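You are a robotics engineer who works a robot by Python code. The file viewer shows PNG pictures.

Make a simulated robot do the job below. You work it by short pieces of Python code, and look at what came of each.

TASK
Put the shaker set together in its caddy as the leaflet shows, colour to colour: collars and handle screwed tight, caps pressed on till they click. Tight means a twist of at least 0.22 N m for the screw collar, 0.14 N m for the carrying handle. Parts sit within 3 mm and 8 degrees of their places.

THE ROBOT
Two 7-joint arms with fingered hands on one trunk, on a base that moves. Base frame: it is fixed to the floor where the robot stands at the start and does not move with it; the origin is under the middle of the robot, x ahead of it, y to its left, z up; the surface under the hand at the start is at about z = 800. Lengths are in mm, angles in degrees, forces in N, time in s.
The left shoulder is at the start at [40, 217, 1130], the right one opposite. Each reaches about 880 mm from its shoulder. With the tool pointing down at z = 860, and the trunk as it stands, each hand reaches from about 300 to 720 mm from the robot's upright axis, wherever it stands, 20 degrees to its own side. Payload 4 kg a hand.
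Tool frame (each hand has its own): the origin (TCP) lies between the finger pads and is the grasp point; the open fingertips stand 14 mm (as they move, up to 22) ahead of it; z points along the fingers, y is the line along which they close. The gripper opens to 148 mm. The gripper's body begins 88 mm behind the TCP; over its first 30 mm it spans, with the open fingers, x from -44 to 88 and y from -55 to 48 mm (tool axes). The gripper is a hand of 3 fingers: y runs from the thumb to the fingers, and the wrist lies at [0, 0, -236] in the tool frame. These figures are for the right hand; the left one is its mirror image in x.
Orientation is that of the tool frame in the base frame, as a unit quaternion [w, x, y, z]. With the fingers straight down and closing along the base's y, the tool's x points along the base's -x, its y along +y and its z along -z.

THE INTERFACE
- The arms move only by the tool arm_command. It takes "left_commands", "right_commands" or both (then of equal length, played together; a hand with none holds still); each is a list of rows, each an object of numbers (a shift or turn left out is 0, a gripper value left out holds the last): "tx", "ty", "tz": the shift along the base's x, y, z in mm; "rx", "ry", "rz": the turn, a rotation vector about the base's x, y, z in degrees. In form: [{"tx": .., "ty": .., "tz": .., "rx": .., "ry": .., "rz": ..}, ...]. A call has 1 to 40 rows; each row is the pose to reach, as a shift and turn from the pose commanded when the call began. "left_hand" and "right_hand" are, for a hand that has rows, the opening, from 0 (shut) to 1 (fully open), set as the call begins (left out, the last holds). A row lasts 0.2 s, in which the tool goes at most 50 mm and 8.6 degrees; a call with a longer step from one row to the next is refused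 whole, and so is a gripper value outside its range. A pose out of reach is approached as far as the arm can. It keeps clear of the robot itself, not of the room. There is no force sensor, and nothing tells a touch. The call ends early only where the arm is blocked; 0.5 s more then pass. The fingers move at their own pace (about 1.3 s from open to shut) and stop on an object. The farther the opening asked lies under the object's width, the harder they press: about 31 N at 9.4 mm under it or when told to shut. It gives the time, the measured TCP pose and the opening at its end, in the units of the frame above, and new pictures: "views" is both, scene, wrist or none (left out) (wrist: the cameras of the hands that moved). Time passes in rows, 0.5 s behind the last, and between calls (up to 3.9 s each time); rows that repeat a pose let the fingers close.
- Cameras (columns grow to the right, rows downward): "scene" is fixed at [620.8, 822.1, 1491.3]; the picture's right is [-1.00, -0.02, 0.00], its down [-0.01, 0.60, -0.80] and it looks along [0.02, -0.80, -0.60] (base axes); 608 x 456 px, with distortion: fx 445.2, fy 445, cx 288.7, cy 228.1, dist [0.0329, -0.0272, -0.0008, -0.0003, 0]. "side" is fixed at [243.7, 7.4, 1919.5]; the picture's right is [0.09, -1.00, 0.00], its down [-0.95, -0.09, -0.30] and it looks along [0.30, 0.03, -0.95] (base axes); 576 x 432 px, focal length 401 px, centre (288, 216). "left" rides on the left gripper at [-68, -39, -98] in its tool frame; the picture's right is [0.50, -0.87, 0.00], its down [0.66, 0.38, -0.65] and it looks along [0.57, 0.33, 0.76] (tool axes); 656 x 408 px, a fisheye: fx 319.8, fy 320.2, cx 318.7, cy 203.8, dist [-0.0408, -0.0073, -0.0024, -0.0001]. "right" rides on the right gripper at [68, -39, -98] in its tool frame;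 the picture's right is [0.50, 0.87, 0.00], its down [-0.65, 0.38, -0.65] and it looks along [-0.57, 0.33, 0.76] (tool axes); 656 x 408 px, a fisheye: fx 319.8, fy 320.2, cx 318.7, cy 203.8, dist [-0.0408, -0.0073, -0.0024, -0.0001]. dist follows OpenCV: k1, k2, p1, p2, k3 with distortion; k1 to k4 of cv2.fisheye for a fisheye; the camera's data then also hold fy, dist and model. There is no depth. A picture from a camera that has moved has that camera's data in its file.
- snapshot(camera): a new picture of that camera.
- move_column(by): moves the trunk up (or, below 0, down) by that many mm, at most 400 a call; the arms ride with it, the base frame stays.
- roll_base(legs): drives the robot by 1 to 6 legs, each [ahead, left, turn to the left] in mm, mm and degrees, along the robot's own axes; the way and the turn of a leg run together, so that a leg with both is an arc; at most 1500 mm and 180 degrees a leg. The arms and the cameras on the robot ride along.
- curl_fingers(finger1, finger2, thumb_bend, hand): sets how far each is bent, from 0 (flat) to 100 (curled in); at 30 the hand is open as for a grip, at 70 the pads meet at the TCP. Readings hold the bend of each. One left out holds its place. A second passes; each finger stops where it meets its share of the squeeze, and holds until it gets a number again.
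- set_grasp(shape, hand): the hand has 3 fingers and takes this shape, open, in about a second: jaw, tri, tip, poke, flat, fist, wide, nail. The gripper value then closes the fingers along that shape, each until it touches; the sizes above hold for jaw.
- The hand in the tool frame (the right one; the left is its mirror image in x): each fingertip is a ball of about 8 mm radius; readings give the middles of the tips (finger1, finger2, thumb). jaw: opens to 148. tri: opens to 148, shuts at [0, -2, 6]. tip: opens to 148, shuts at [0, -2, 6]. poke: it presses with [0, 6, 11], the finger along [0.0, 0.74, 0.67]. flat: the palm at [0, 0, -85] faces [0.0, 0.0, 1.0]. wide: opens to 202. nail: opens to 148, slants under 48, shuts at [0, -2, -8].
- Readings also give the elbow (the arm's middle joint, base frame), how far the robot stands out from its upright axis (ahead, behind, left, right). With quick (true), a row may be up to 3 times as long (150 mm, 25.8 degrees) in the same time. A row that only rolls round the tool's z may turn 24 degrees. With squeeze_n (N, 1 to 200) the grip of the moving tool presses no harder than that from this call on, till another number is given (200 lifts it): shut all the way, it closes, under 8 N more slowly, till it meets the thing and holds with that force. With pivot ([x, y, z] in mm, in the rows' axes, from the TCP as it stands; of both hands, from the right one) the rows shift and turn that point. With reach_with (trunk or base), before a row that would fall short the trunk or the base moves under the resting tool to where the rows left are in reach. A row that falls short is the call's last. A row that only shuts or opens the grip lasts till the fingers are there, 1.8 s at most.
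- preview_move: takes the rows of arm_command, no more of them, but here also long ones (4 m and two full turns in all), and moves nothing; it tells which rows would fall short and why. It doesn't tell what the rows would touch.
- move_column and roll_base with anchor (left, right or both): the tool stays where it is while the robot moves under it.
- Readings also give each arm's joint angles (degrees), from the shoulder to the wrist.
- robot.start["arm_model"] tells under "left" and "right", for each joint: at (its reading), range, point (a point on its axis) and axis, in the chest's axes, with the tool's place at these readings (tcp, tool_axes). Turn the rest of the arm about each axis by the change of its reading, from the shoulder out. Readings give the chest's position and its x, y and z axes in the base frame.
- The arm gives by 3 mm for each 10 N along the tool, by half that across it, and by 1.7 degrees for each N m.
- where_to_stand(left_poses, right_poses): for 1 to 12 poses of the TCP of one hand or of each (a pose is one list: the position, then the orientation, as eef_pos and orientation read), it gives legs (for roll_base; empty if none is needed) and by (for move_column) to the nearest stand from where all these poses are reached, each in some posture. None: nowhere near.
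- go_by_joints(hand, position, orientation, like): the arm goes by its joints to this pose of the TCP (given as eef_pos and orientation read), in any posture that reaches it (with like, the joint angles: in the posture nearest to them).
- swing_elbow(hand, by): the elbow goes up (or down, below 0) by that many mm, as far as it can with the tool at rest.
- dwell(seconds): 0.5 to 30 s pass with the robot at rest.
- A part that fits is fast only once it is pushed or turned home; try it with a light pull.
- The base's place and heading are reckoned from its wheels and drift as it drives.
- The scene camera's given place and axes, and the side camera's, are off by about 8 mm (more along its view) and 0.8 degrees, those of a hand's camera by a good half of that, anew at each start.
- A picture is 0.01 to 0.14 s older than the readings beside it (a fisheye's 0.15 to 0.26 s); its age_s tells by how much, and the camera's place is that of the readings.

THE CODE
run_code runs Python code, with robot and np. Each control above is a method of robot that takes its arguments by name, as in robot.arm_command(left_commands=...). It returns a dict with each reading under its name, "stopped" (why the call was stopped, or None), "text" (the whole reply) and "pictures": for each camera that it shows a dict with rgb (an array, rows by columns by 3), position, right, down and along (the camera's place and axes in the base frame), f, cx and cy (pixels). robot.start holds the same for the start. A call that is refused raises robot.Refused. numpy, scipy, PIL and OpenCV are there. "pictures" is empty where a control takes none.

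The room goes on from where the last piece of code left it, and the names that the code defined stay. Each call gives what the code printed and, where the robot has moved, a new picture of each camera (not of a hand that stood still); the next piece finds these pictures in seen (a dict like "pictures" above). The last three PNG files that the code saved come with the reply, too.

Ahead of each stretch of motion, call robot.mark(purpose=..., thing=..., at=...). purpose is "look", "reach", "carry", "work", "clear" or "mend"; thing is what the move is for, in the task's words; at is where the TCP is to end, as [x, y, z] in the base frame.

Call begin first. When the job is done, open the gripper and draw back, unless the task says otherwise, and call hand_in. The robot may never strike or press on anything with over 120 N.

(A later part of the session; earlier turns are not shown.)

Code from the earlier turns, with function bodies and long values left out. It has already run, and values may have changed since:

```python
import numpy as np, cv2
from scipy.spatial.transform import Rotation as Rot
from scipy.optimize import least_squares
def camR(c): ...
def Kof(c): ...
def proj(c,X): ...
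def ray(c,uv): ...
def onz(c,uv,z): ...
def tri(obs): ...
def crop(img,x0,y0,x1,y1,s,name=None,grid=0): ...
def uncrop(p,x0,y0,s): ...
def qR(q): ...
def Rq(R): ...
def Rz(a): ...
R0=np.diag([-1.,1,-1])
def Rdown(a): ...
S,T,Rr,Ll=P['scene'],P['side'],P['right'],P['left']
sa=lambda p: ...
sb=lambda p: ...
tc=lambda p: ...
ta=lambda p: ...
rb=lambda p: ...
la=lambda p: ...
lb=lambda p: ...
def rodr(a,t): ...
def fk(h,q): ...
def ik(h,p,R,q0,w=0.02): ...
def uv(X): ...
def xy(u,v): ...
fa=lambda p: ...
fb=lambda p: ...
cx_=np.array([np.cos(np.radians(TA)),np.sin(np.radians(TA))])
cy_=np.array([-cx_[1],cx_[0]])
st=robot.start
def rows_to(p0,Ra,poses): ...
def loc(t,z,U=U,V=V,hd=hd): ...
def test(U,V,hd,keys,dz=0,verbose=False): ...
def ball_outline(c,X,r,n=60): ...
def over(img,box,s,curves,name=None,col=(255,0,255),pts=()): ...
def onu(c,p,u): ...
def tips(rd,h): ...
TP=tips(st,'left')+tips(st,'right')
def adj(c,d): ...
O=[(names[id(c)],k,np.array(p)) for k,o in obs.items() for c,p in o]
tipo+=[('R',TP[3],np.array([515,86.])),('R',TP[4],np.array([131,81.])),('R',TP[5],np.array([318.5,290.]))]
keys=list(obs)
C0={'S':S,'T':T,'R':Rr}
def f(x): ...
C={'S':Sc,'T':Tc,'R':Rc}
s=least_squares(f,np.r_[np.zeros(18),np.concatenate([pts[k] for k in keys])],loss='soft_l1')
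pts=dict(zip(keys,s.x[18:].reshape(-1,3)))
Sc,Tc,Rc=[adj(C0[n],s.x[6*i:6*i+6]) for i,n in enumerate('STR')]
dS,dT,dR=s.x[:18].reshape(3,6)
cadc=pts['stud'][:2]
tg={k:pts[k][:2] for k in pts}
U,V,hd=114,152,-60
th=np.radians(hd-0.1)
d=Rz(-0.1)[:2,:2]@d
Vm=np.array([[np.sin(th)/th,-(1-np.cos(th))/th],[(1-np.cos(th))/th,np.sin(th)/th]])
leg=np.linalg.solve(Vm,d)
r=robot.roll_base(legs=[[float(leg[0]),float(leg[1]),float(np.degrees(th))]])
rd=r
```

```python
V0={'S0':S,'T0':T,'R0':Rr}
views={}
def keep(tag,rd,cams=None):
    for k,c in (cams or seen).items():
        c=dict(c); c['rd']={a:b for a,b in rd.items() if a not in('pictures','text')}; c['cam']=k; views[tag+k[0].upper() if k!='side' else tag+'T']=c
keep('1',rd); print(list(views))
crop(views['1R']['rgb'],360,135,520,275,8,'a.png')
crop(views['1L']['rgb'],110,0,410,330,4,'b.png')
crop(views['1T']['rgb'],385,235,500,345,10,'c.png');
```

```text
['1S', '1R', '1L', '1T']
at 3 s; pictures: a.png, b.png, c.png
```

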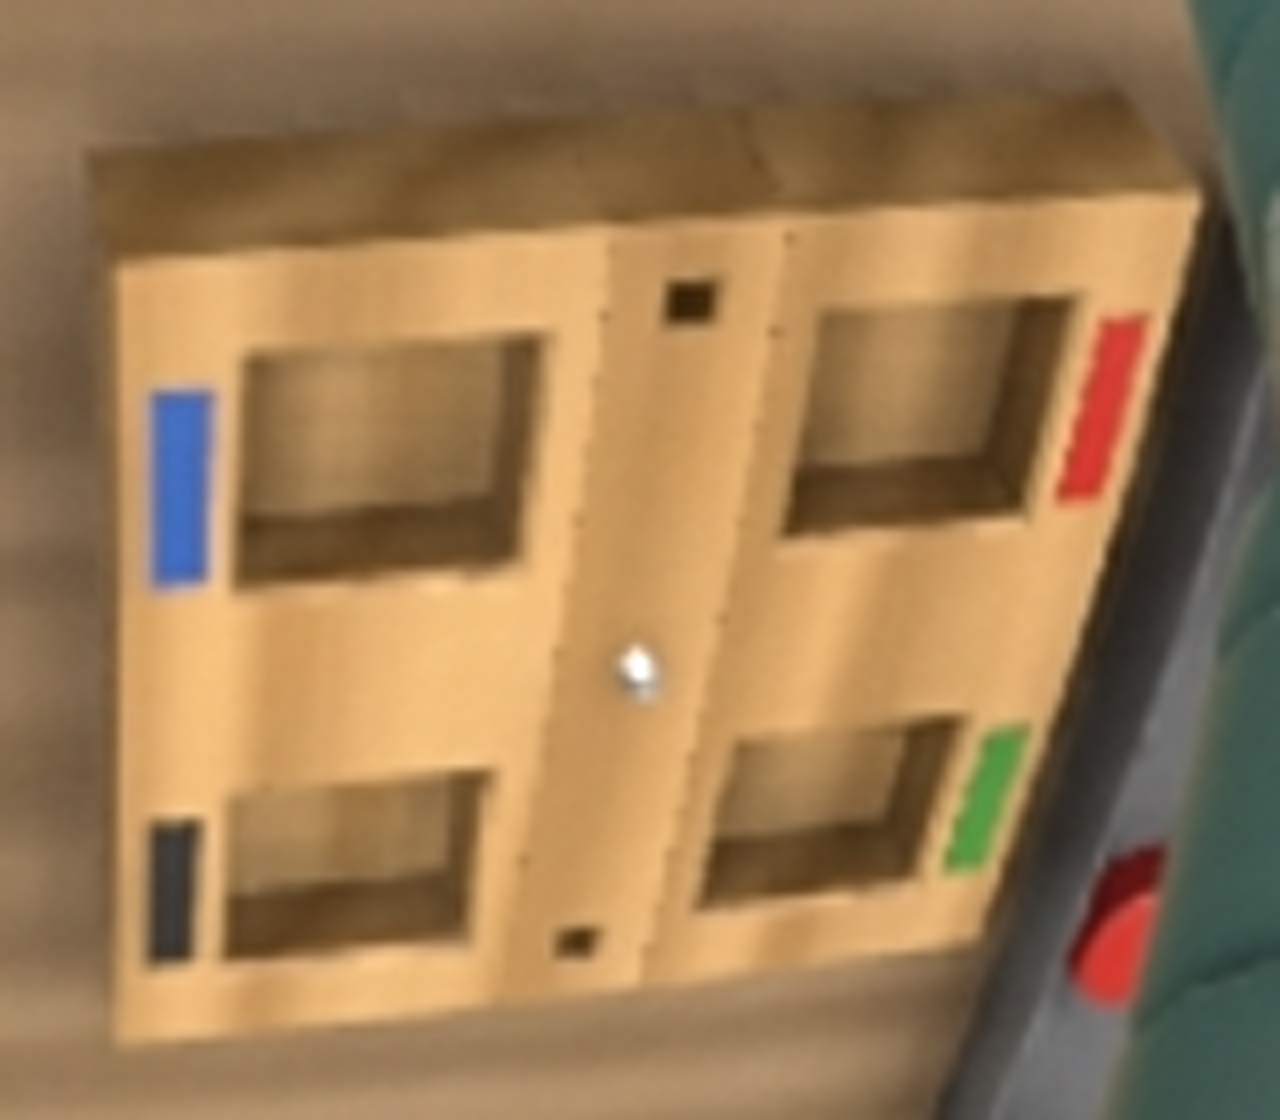

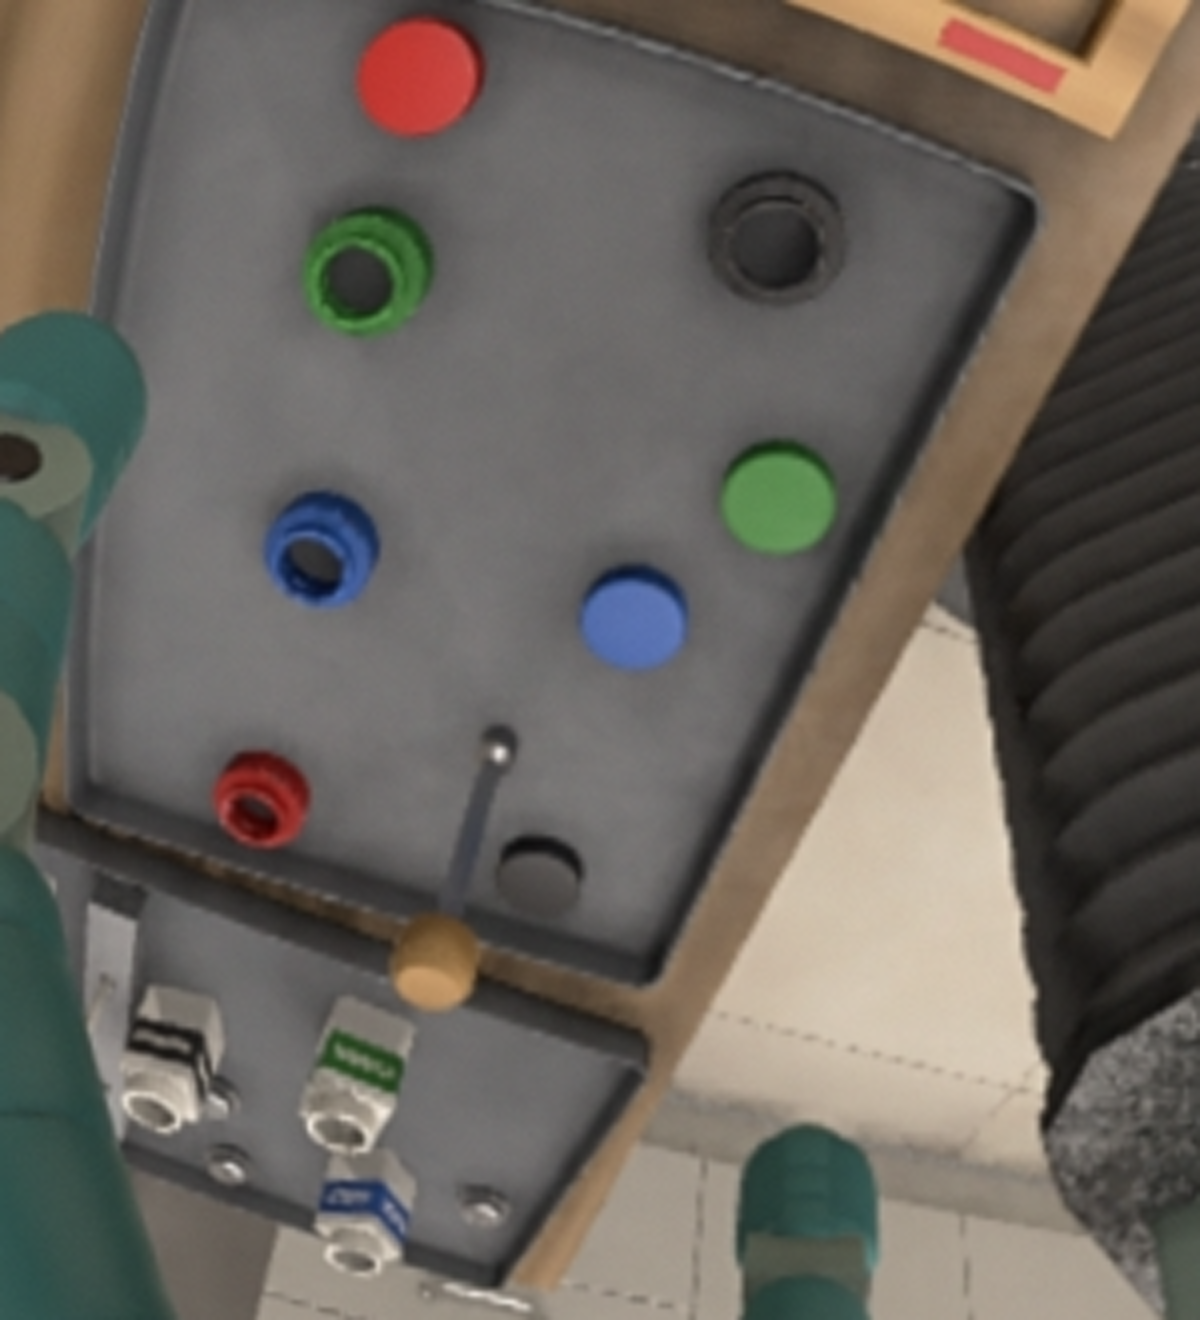

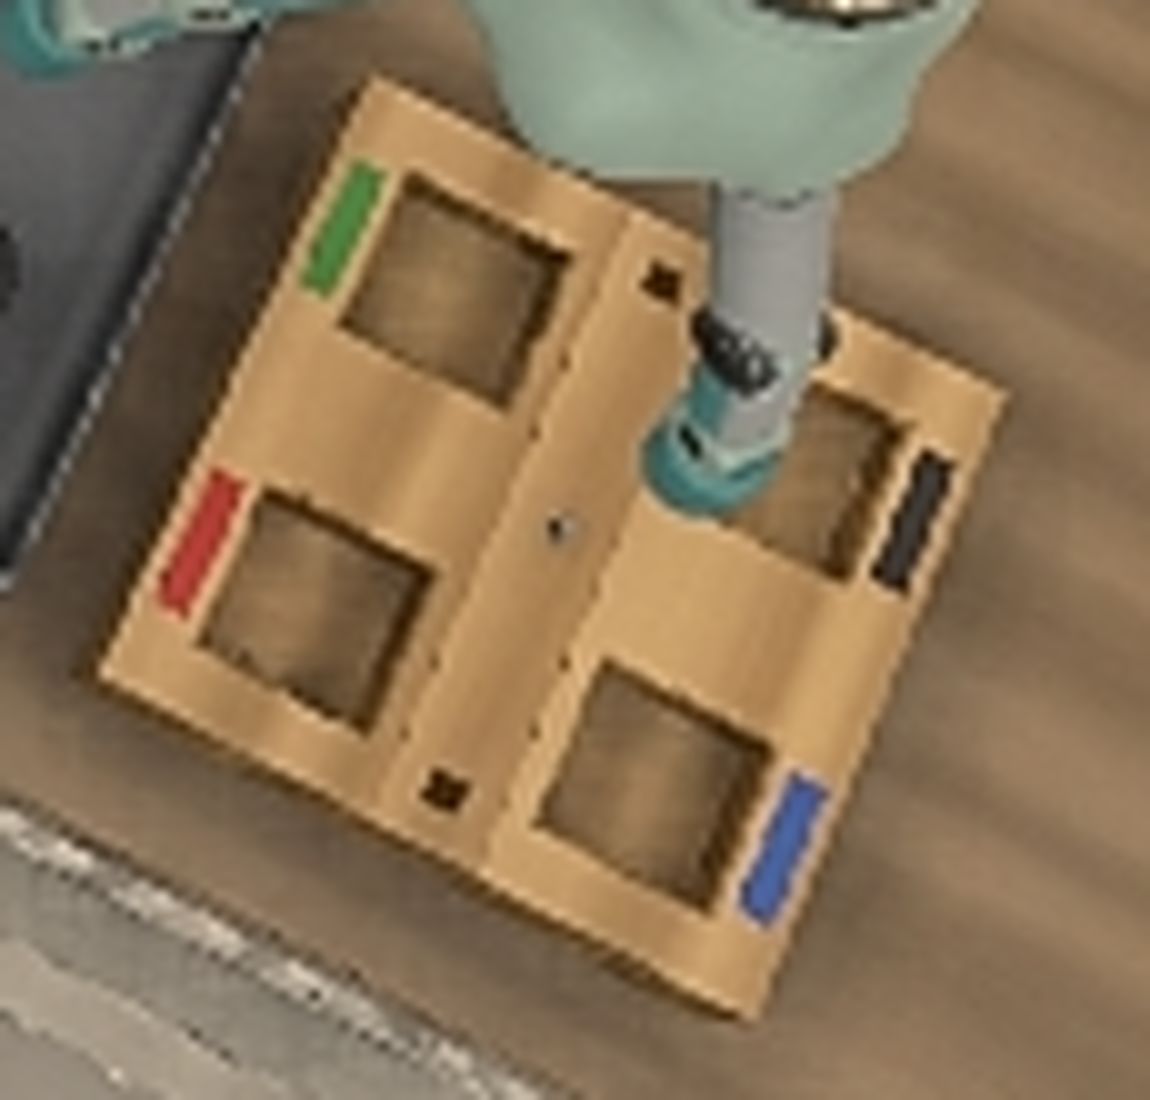

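```python
lib3=r'''
class Prm:
    def __init__(s): s.v={}; s.prior={}
    def add(s,k,v,sig=None,mean=None):
        s.v[k]=np.atleast_1d(np.array(v,float)).copy()
        if sig is not None: s.prior[k]=(np.array(s.v[k] if mean is None else mean,float).copy(),np.array(sig,float))
    def solve(s,fun,free,loss='soft_l1',cov=False,**kw):
        free=[k for k in free]; n=np.cumsum([0]+[len(s.v[k]) for k in free])
        def un(x):
            d=dict(s.v)
            for i,k in enumerate(free): d[k]=x[n[i]:n[i+1]]
            return d
        def f(x):
            d=un(x); r=np.ravel(fun(d))
            if loss: r=np.sign(r)*np.sqrt(2*(np.sqrt(1+r*r)-1)) if loss=='soft_l1' else np.sign(r)*np.sqrt(np.log1p(r*r))
            return np.concatenate([r]+[(d[k]-s.prior[k][0])/s.prior[k][1] for k in free if k in s.prior])
        x0=np.concatenate([s.v[k] for k in free])
        r=least_squares(lambda y:f(x0+y),np.zeros(len(x0)),diff_step=None,method='trf',x_scale='jac',jac=lambda y:_jac(f,x0+y),**kw)
        s.v=un(x0+r.x); s.cost=r.cost
        if cov:
            sd=np.sqrt(np.diag(np.linalg.pinv(r.jac.T@r.jac))); s.sd={k:sd[n[i]:n[i+1]] for i,k in enumerate(free)}
        return r
def _jac(f,x):
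    f0=f(x); J=np.empty((len(f0),len(x)))
    for i in range(len(x)):
        y=x.copy(); y[i]+=1e-4; J[:,i]=(f(y)-f0)/1e-4
    return J
def adj(c,d):
    c2=dict(c); M=Rot.from_rotvec(np.radians(d[3:6])).as_matrix()@camR(c)
    c2['position']=np.array(c['position'])+camR(c).T@d[:3]; c2['right'],c2['down'],c2['along']=M
    return c2
def wadj(c,d,about=None):
    c2=dict(c); Q=Rot.from_rotvec(np.radians(d[3:6])).as_matrix(); o=np.array(c['position'] if about is None else about,float)
    c2['position']=o+Q@(np.array(c['position'])-o)+d[:3]; c2['right'],c2['down'],c2['along']=camR(c)@Q.T
    return c2
def getcam(n,d):
    c=views[n]; c2=adj(c,d['d'+c['cam']])
    if 'w'+n in d: c2=wadj(c2,d['w'+n],c['rd'][c['cam']+'_eef_pos'] if 'rd' in c and c['cam'] in('left','right') else None)
    return c2
def cadW(d,L):
    L=np.atleast_2d(np.array(L,float)); c=d['cad']; return L@Rz(c[3]).T+c[:3]
PK={'green':(1,1),'red':(-1,1),'black':(1,-1),'blue':(-1,-1)}
'''
open('lib3.py','w').write(lib3); exec(lib3)
for n,c,k in(('0S',S,'scene'),('0T',T,'side'),('0R',Rr,'right'),('0L',Ll,'left')):
    c=dict(c); c['cam']=k; c['rd']={a:b for a,b in st.items() if a not in('pictures','text','arm_model')}; views[n]=c
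M=Prm()
M.add('dscene',dS,[6,6,12,.6,.6,.6],np.zeros(6)); M.add('dside',dT,[6,6,12,.6,.6,.6],np.zeros(6))
M.add('dright',dR,[3,3,5,.35,.35,.35],np.zeros(6)); M.add('dleft',np.zeros(6),[3,3,5,.35,.35,.35])
M.add('w0R',np.zeros(6),[5,5,.5,.05,.05,.5])
for n in('1R','1L'): M.add('w'+n,np.zeros(6),[.4,.4,.4,.06,.06,.06])
M.add('cad',[413.7,-379,831.7,-23]); M.add('cdim',[92,92,47,47,23,76,20,32],[5]*8)  # Hx,Hy,ax,ay,b,hole,depth,thick
for k in pts:
    if not(k.startswith('cad') or k.startswith('hole') or k=='stud'): M.add(k,pts[k])
def cpt(d,k):
    Hx,Hy,ax,ay,b,ho,dp,th=d['cdim']
    if k[0]=='c': L=[k[1]*Hx,k[2]*Hy,0]
    elif k[0]=='cb': L=[k[1]*Hx,k[2]*Hy,-th]
    elif k[0]=='p': L=[PK[k[1]][0]*ax+k[2]*b,PK[k[1]][1]*ay+k[3]*b,0]
    elif k[0]=='pb': L=[PK[k[1]][0]*ax+k[2]*b,PK[k[1]][1]*ay+k[3]*b,-dp]
    elif k[0]=='h': L=[k[1]*ho,0,0]
    return cadW(d,L)[0]
ren={'hole_near':('h',-1),'hole_far':('h',1),'cad_rc':('c',-1,1),'cad_gc':('c',1,1),'cad_bc':('c',-1,-1)}
PO=[('0'+n,ren.get(k,k),p,0.4) for n,k,p in O if k!='stud']
def addpo(v,box,s,L,sig=0.4):
    for k,p in L: PO.append((v,k,np.array(uncrop(p,box[0],box[1],s)),sig))
addpo('1R',(360,135),8,[(('c',-1,-1),(118,264)),(('c',-1,1),(1200,193)),(('c',1,1),(980,938)),(('c',1,-1),(117,1047)),
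 (('p','blue',-1,-1),(245,352)),(('p','blue',-1,1),(548,331)),(('p','blue',1,1),(520,562)),(('p','blue',1,-1),(235,590)),
 (('p','red',-1,-1),(820,313)),(('p','red',-1,1),(1080,293)),(('p','red',1,1),(1025,513)),(('p','red',1,-1),(782,540)),
 (('p','black',-1,-1),(228,795)),(('p','black',-1,1),(494,767)),(('p','black',1,1),(468,942)),(('p','black',1,-1),(222,962)),
 (('p','green',-1,-1),(737,738)),(('p','green',-1,1),(966,714)),(('p','green',1,1),(920,880)),(('p','green',1,-1),(697,910)),
 (('h',-1),(693,301)),(('h',1),(577,941)),(('pb','blue',1,1),(490,497)),(('pb','red',1,1),(990,452)),(('cb',-1,-1),(85,152)),(('cb',-1,1),(1128,90))])
addpo('1T',(385,235),10,[(('c',1,1),(377,75)),(('c',-1,1),(100,672)),(('c',-1,-1),(755,1017)),(('c',1,-1),(1009,394)),
 (('p','green',1,1),(408,170)),(('p','green',1,-1),(571,254)),(('p','green',-1,-1),(507,411)),(('p','green',-1,1),(340,322)),
 (('p','red',1,1),(265,488)),(('p','red',1,-1),(436,570)),(('p','red',-1,-1),(368,733)),(('p','red',-1,1),(196,645)),
 (('p','blue',1,1),(607,658)),(('p','blue',1,-1),(776,743)),(('p','blue',-1,-1),(712,914)),(('p','blue',-1,1),(536,823)),(('h',1),(661,281)),(('h',-1),(445,790))])
addpo('1L',(110,0),4,[('cap_red',(418,77)),('cap_green',(778,503)),('cap_blue',(634,624)),('cap_black',(539,880)),('col_black',(778,248)),('col_green',(357,281)),('col_blue',(315,566)),('col_red',(256,812)),('knob',(434,963)),('foot',(497,750)),(('c',-1,1),(1112,138)),('jar_green',(338,1131)),('jar_black',(149,1111)),('jar_blue',(353,1259)),('sv1',(483,1208)),('sv2',(229,1166))],0.5)
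TIPO=[('1R',0,(515,86.)),('1R',2,(131,81.)),('1R',1,(318.5,290.)),('1L',0,(120,101.)),('1L',2,(501,99.)),('1L',1,(311.5,299.))]
GR=[['jar_red','jar_black','jar_green','jar_blue'],['sv1','sv2','sv3','sv4'],['cap_red','cap_green','cap_blue','cap_black'],['col_red','col_green','col_blue','col_black']]
def fpts(d):
    C={n:getcam(n,d) for n in {o[0] for o in PO}}
    r=[(proj(C[n],d[k] if isinstance(k,str) else cpt(d,k))[0]-p)/s for n,k,p,s in PO]
    r+=[(proj(adj(views[n],d['d'+views[n]['cam']]),tips(views[n]['rd'],views[n]['cam'])[i])[0]-p)/3 for n,i,p in TIPO]
    r+=[(proj(C['0'+n],Y)[0]-p)/2 for n,Y,p in tipo if n!='R']
    for g in GR:
        z=np.array([d[k][2] for k in g]); r.append((z-z.mean())/0.3)
    return np.concatenate(r)
M.solve(fpts,list(M.v),cov=True); print(M.cost)
for k in M.v: print(k,M.v[k],M.sd[k])
```

```text
54.299745009470776
dscene [-2.28  1.15  0.43  0.01 -0.67  0.14] [3.11 2.82 5.62 0.14 0.15 0.17]
dside [-3.17  0.06 18.57  0.48 -0.15  0.13] [3.52 3.61 3.48 0.2  0.21 0.14]
dright [1.13 3.82 6.43 0.03 0.19 0.6 ] [1.   0.82 1.13 0.14 0.16 0.14]
dleft [ 3.25 -2.03  3.54  0.33  0.08  0.23] [1.1  0.88 1.19 0.17 0.19 0.18]
w0R [-0.45 -0.33  0.15 -0.01 -0.   -0.11] [1.17 1.16 0.46 0.05 0.05 0.15]
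w1R [ 0.03  0.06 -0.02 -0.    0.    0.01] [0.39 0.39 0.38 0.06 0.06 0.06]
w1L [ 0.04 -0.1  -0.01  0.01 -0.01  0.  ] [0.39 0.39 0.39 0.06 0.06 0.06]
cad [ 411.07 -382.74  829.49  -23.11] [1.19 1.07 1.54 0.16]
cdim [91.68 92.03 48.15 48.05 24.07 75.85 17.77 29.98] [0.43 0.39 0.26 0.22 0.14 0.43 0.66 0.75]
jar_red [919.79 105.05 871.29] [3.11 2.75 1.84]
jar_black [843.01 207.07 871.36] [2.77 2.83 1.83]
jar_green [720.75 211.29 871.41] [2.26 2.62 1.82]
jar_blue [761.3  362.47 871.26] [2.55 3.23 1.84]
sv1 [688.91 390.5  811.58] [2.4  3.36 2.26]
sv2 [874.11 361.78 811.55] [3.08 3.48 2.26]
sv3 [852.34 279.58 811.6 ] [2.93 3.2  2.26]
sv4 [977.28 269.43 811.54] [3.55 3.39 2.27]
sp1 [924.05 262.65 885.92] [3.22 3.2  2.32]
sp2 [868.22 156.35 885.93] [2.89 2.75 2.19]
sp1b [926.99 261.47 818.54] [3.29 3.3  2.6 ]
cap_red [ 588.92 -288.08  811.81] [1.68 1.24 1.66]
cap_green [ 472.44 -116.21  811.87] [1.3  1.28 1.65]
cap_blue [531.16 -63.43 811.83] [1.47 1.46 1.65]
cap_black [591.98  79.19 811.79] [1.77 2.01 1.66]
col_black [ 469.75 -219.3   821.08] [1.24 1.14 1.65]
col_green [ 616.84 -217.95  821.01] [1.72 1.3  1.65]
col_blue [ 658.14 -102.22  821.07] [1.88 1.55 1.64]
col_red [724.27  28.38 821.13] [2.21 2.09 1.65]
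knob [599.42   3.92 932.47] [1.56 1.67 1.35]
foot [599.76   4.29 805.24] [1.74 1.76 1.79]
at 3 s; pictures: none, as the robot has not moved
```

```python
Sc=getcam('0S',M.v); Tc=getcam('0T',M.v)
jc={'green':[(750,366),(818,404),(873,352)],'blue':[(627,673),(739,661)],'black':[(509,374),(590,391),(630,329)],'red':[(410,223),(474,246)]}
for k,L in jc.items():
    X=onz(Sc,[sa(p) for p in L],802); d=np.diff(X,axis=0)
    print(k,M.v['jar_'+k],X[:,:2].ravel(),np.linalg.norm(d,axis=1),np.degrees(np.arctan2(d[:,1],d[:,0]))%90)
X=onz(Sc,[sa(p) for p in [(236,491),(285,517),(633,181),(589,163)]],821); print('rack',X,uv(X))
X=onz(Tc,[tc(p) for p in [(556,288),(521,330),(925,567),(957,526)]],821); print('rack',X,uv(X))
X=onz(Sc,[sa(p) for p in [(38,465),(500,80),(1142,335),(785,893)]],821); print('tray1',X,uv(X))
X=onz(Sc,[sb(p) for p in [(62,604),(435,205),(945,318),(690,800)]],821); print('tray2',X,uv(X))
print(np.linalg.norm(np.diff(onz(Sc,[sa((618,520)),sa((712,515))],872),axis=0)))
print(np.linalg.norm(np.diff(onz(Sc,[sa((795,680)),sa((888,675))],805),axis=0)),np.linalg.norm(np.diff(onz(Sc,[sa((811,667)),sa((871,665))],812),axis=0)))
crop(views['1S']['rgb'],130,240,280,420,7,'a.png');
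```

```text
green [720.75 211.29 871.41] [749.26 219.74 712.87 243.3  688.24 209.22] [43.36 42.05] [57.08 54.14]
blue [761.3  362.47 871.26] [779.91 390.   733.21 383.56] [47.14] [7.85]
black [843.01 207.07 871.36] [868.33 227.27 826.03 237.34 813.7  196.33] [43.48 42.83] [76.6  73.27]
red [919.79 105.05 871.29] [946.92 121.92 907.92 138.69] [42.46] [66.73]
rack [[968.03 314.22 821.  ]
 [941.39 327.83 821.  ]
 [826.14 106.15 821.  ]
 [852.94  92.2  821.  ]] [[771.78 663.45]
 [741.96 665.73]
 [721.18 416.75]
 [751.29 414.21]]
rack [[968.58 310.39 821.  ]
 [942.06 324.71 821.  ]
 [825.99 103.36 821.  ]
 [850.32  89.67 821.  ]] [[773.77 660.12]
 [743.78 663.1 ]
 [722.12 414.11]
 [749.84 410.87]]
tray1 [[1062.77  301.4   821.  ]
 [ 918.77   21.89  821.  ]
 [ 553.15  212.02  821.  ]
 [ 700.48  490.79  821.  ]] [[864.13 688.18]
 [839.15 374.76]
 [428.49 409.06]
 [456.82 723.09]]
tray2 [[ 831.4    22.55  821.  ]
 [ 670.7  -358.64  821.  ]
 [ 380.4  -239.58  821.  ]
 [ 544.48  145.04  821.  ]] [[758.3  341.65]
 [757.14 -72.03]
 [443.39 -74.22]
 [446.33 343.92]]
38.47080415275127
39.16880382572382 25.166761536425234
at 3 s; pictures: a.png
```

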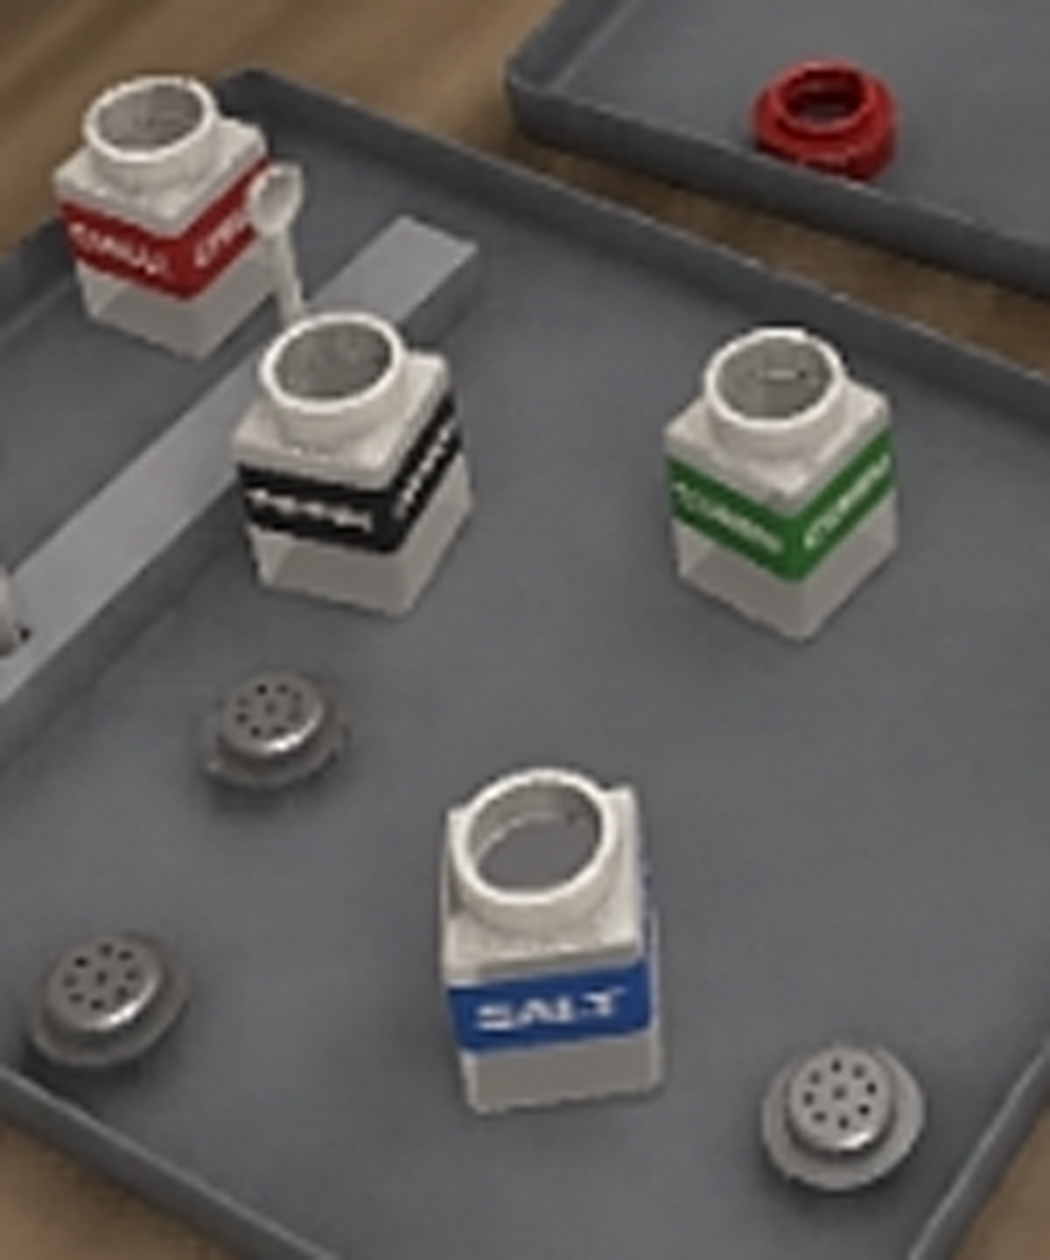

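```python
lib4=r'''
from scipy.interpolate import PchipInterpolator, CubicSpline
def yawof(R): M_=R@R0.T; return float(np.degrees(np.arctan2(M_[1,0]-M_[0,1],M_[0,0]+M_[1,1])))
def toolR(c):
    return camR(c).T@CT[c['cam']]
def mkrows(h,way,vmax=45,wmax=8.0,hold=0,nmin=2,ease=True):
    # way: list of (x,y,z,yaw), yaw unwrapped; spline from the commanded pose
    c=CMD[h]; W=np.array([list(c['p'])+[c['yaw']]]+[list(w) for w in way],float)
    dl=np.maximum(np.linalg.norm(np.diff(W[:,:3],axis=0),axis=1)/vmax,np.abs(np.diff(W[:,3]))/wmax)+1e-6
    s=np.r_[0,np.cumsum(dl)]; sp=PchipInterpolator(s,W)
    ss=np.linspace(0,s[-1],2000); Q=sp(ss)
    L=np.r_[0,np.cumsum(np.maximum(np.linalg.norm(np.diff(Q[:,:3],axis=0),axis=1)/vmax,np.abs(np.diff(Q[:,3]))/wmax)+1e-9)]
    n=max(nmin,int(np.ceil(L[-1]+(1.2 if ease else 0))))
    w=np.ones(n)
    if ease and n>2: w[0]=w[-1]=0.4
    f=np.cumsum(w)/w.sum()*L[-1]
    Pn=sp(np.interp(f,L,ss)); Pn[-1]=W[-1]
    Pn=np.vstack([Pn]+[Pn[-1:]]*hold)
    rows=[dict(tx=float(p[0]-W[0,0]),ty=float(p[1]-W[0,1]),tz=float(p[2]-W[0,2]),rz=float(p[3]-W[0,3])) for p in Pn]
    return rows,Pn
def prev(h,way,**kw):
    rows,Pn=mkrows(h,way,**kw); return robot.preview_move(**{h+'_commands':rows})['text'].split('\n')[0],len(rows)
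def report(h,r):
    p=np.array(r[h+'_eef_pos']); R=qR(r[h+'_orientation'])
    print('t',r['t'],'stop',r['stopped'],'pos',p,'err',p-CMD[h]['p'],'rot err',Rot.from_matrix(R@Rdown(CMD[h]['yaw']).T).as_rotvec(degrees=True),'yaw',round(CMD[h]['yaw'],2),'gap',r[h+'_finger_gap'])
    print('   q',r[h+'_joint angles'],'tips',r[h+'_fingertips'],'elbow',r[h+'_elbow'],'chest z',r['chest position'][2])
def go(h,way,tag=None,grip=None,sq=None,check=True,**kw):
    global rd
    rows,Pn=mkrows(h,way,**kw)
    if check:
        t=robot.preview_move(**{h+'_commands':rows})['text']
        assert t.startswith('every row'),t
    a={h+'_commands':rows}
    if grip is not None: a[h+'_hand']=float(grip)
    if sq is not None: a['squeeze_n']=sq
    if tag: a['views']='wrist'
    r=robot.arm_command(**a); rd=r
    CMD[h]['p']=Pn[-1,:3].copy(); CMD[h]['yaw']=float(Pn[-1,3])
    report(h,r); LOG.append((dict(CMD[h]),{k:v for k,v in r.items() if k not in('pictures','text')}))
    if r['stopped']: print(r['text']); raise RuntimeError('stopped')
    if tag: keep(tag,r,r['pictures'])
    return r
def here(h): return list(CMD[h]['p'])+[CMD[h]['yaw']]
def mark(purpose,thing,at): robot.mark(purpose=purpose,thing=thing,at=[round(float(a),1) for a in at[:3]])
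'''
open('lib4.py','w').write(lib4); exec(lib4)
LOG=[]
CMD={h:{'p':np.array(rd[h+'_eef_pos']),'yaw':yawof(qR(rd[h+'_orientation']))} for h in('left','right')}
CT={'left':camR(views['0L'])@qR(st['left_orientation']),'right':camR(views['0R'])@qR(st['right_orientation'])}
print(CMD)
g=M.v['jar_green']
way=[(*xy(670,190),1070,-10),(g[0],g[1],950,40.6)]
print(prev('left',way)); print(mkrows('left',way)[1])
mark('reach','green jar',way[-1])
go('left',way,tag='2',grip=0.46);
```

```text
{'left': {'p': array([ 452.7, -256.8, 1142.9]), 'yaw': -60.413868036745974}, 'right': {'p': array([ 139.6, -415.8, 1040.5]), 'yaw': -60.512874327058526}}
('every row is in reach', 16)
[[ 468.92 -250.87 1140.33  -57.96]
 [ 508.9  -234.78 1133.42  -51.83]
 [ 547.87 -216.68 1125.73  -45.62]
 [ 585.44 -196.21 1117.09  -39.21]
 [ 620.92 -172.79 1107.27  -32.44]
 [ 653.01 -145.53 1095.89  -25.14]
 [ 678.08 -114.55 1082.99  -17.38]
 [ 691.81  -81.64 1069.32   -9.62]
 [ 699.3   -45.82 1054.52   -1.86]
 [ 705.86   -6.54 1038.4     5.85]
 [ 711.11   33.58 1022.02   13.1 ]
 [ 715.11   73.84 1005.65   19.89]
 [ 717.99  114.21  989.27   26.32]
 [ 719.82  154.63  972.9    32.44]
 [ 720.67  195.1   956.54   38.31]
 [ 720.75  211.29  950.     40.6 ]]
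t 7.8 stop None pos [721.  212.  952.2] err [0.25 0.71 2.2 ] rot err [-0.04  0.11 -0.1 ] yaw 40.6 gap 67.8
   q [102.4, 117.1, -83.3, 125.9, -136.1, 137.5, -31.7] tips [[-36.8, 20.8, 6.5], [36.4, 20.6, 6.0], [0.2, -42.4, 5.1]] elbow [600.4, 448.2, 1098.4] chest z 1126.9
at 8 s; pictures: scene, left, side
```

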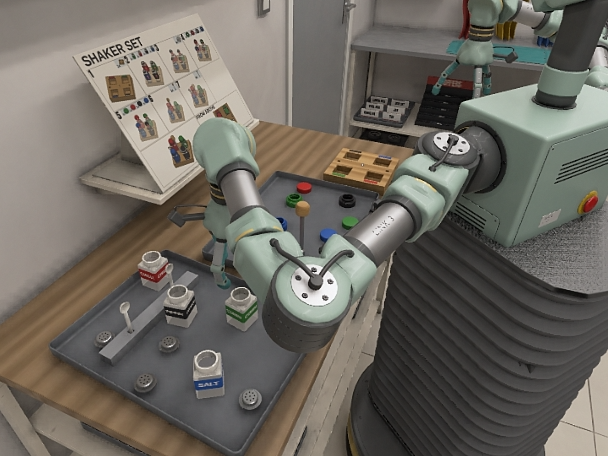

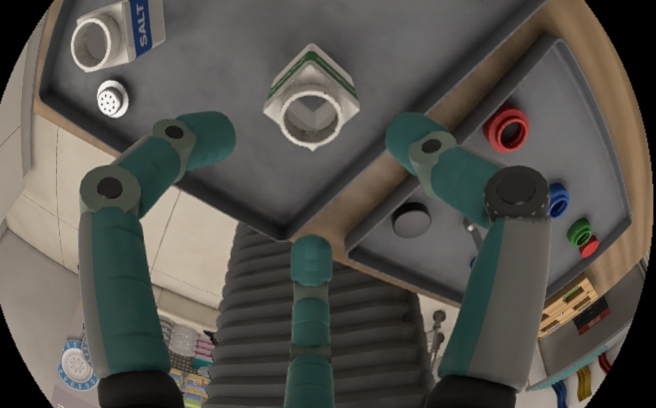

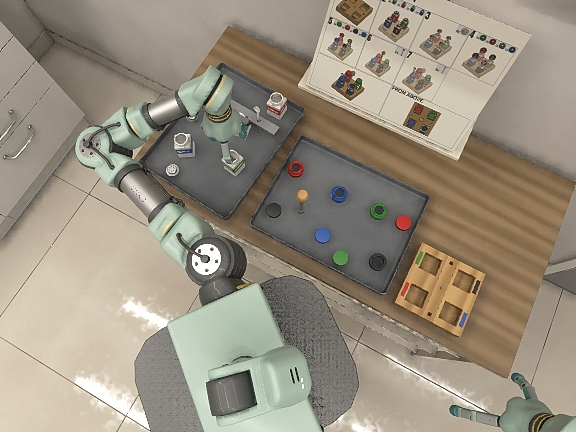

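```python
print(list(views)); c=views['2L']
crop(c['rgb'],250,30,375,160,8,'a.png'); crop(c['rgb'],60,0,180,130,8,'b.png'); crop(c['rgb'],380,90,620,270,5,'c.png');
print(toolR(c),Rot.from_matrix(toolR(c)@Rdown(40.6).T).as_rotvec(degrees=True),c['age_s'])
```

```text
['1S', '1R', '1L', '1T', '0S', '0T', '0R', '0L', '2L']
[[-0.76 -0.65 -0.  ]
 [-0.65  0.76 -0.  ]
 [ 0.    0.   -1.  ]] [-0.02  0.04 -0.12] 0.165
at 8 s; pictures: a.png, b.png, c.png
```

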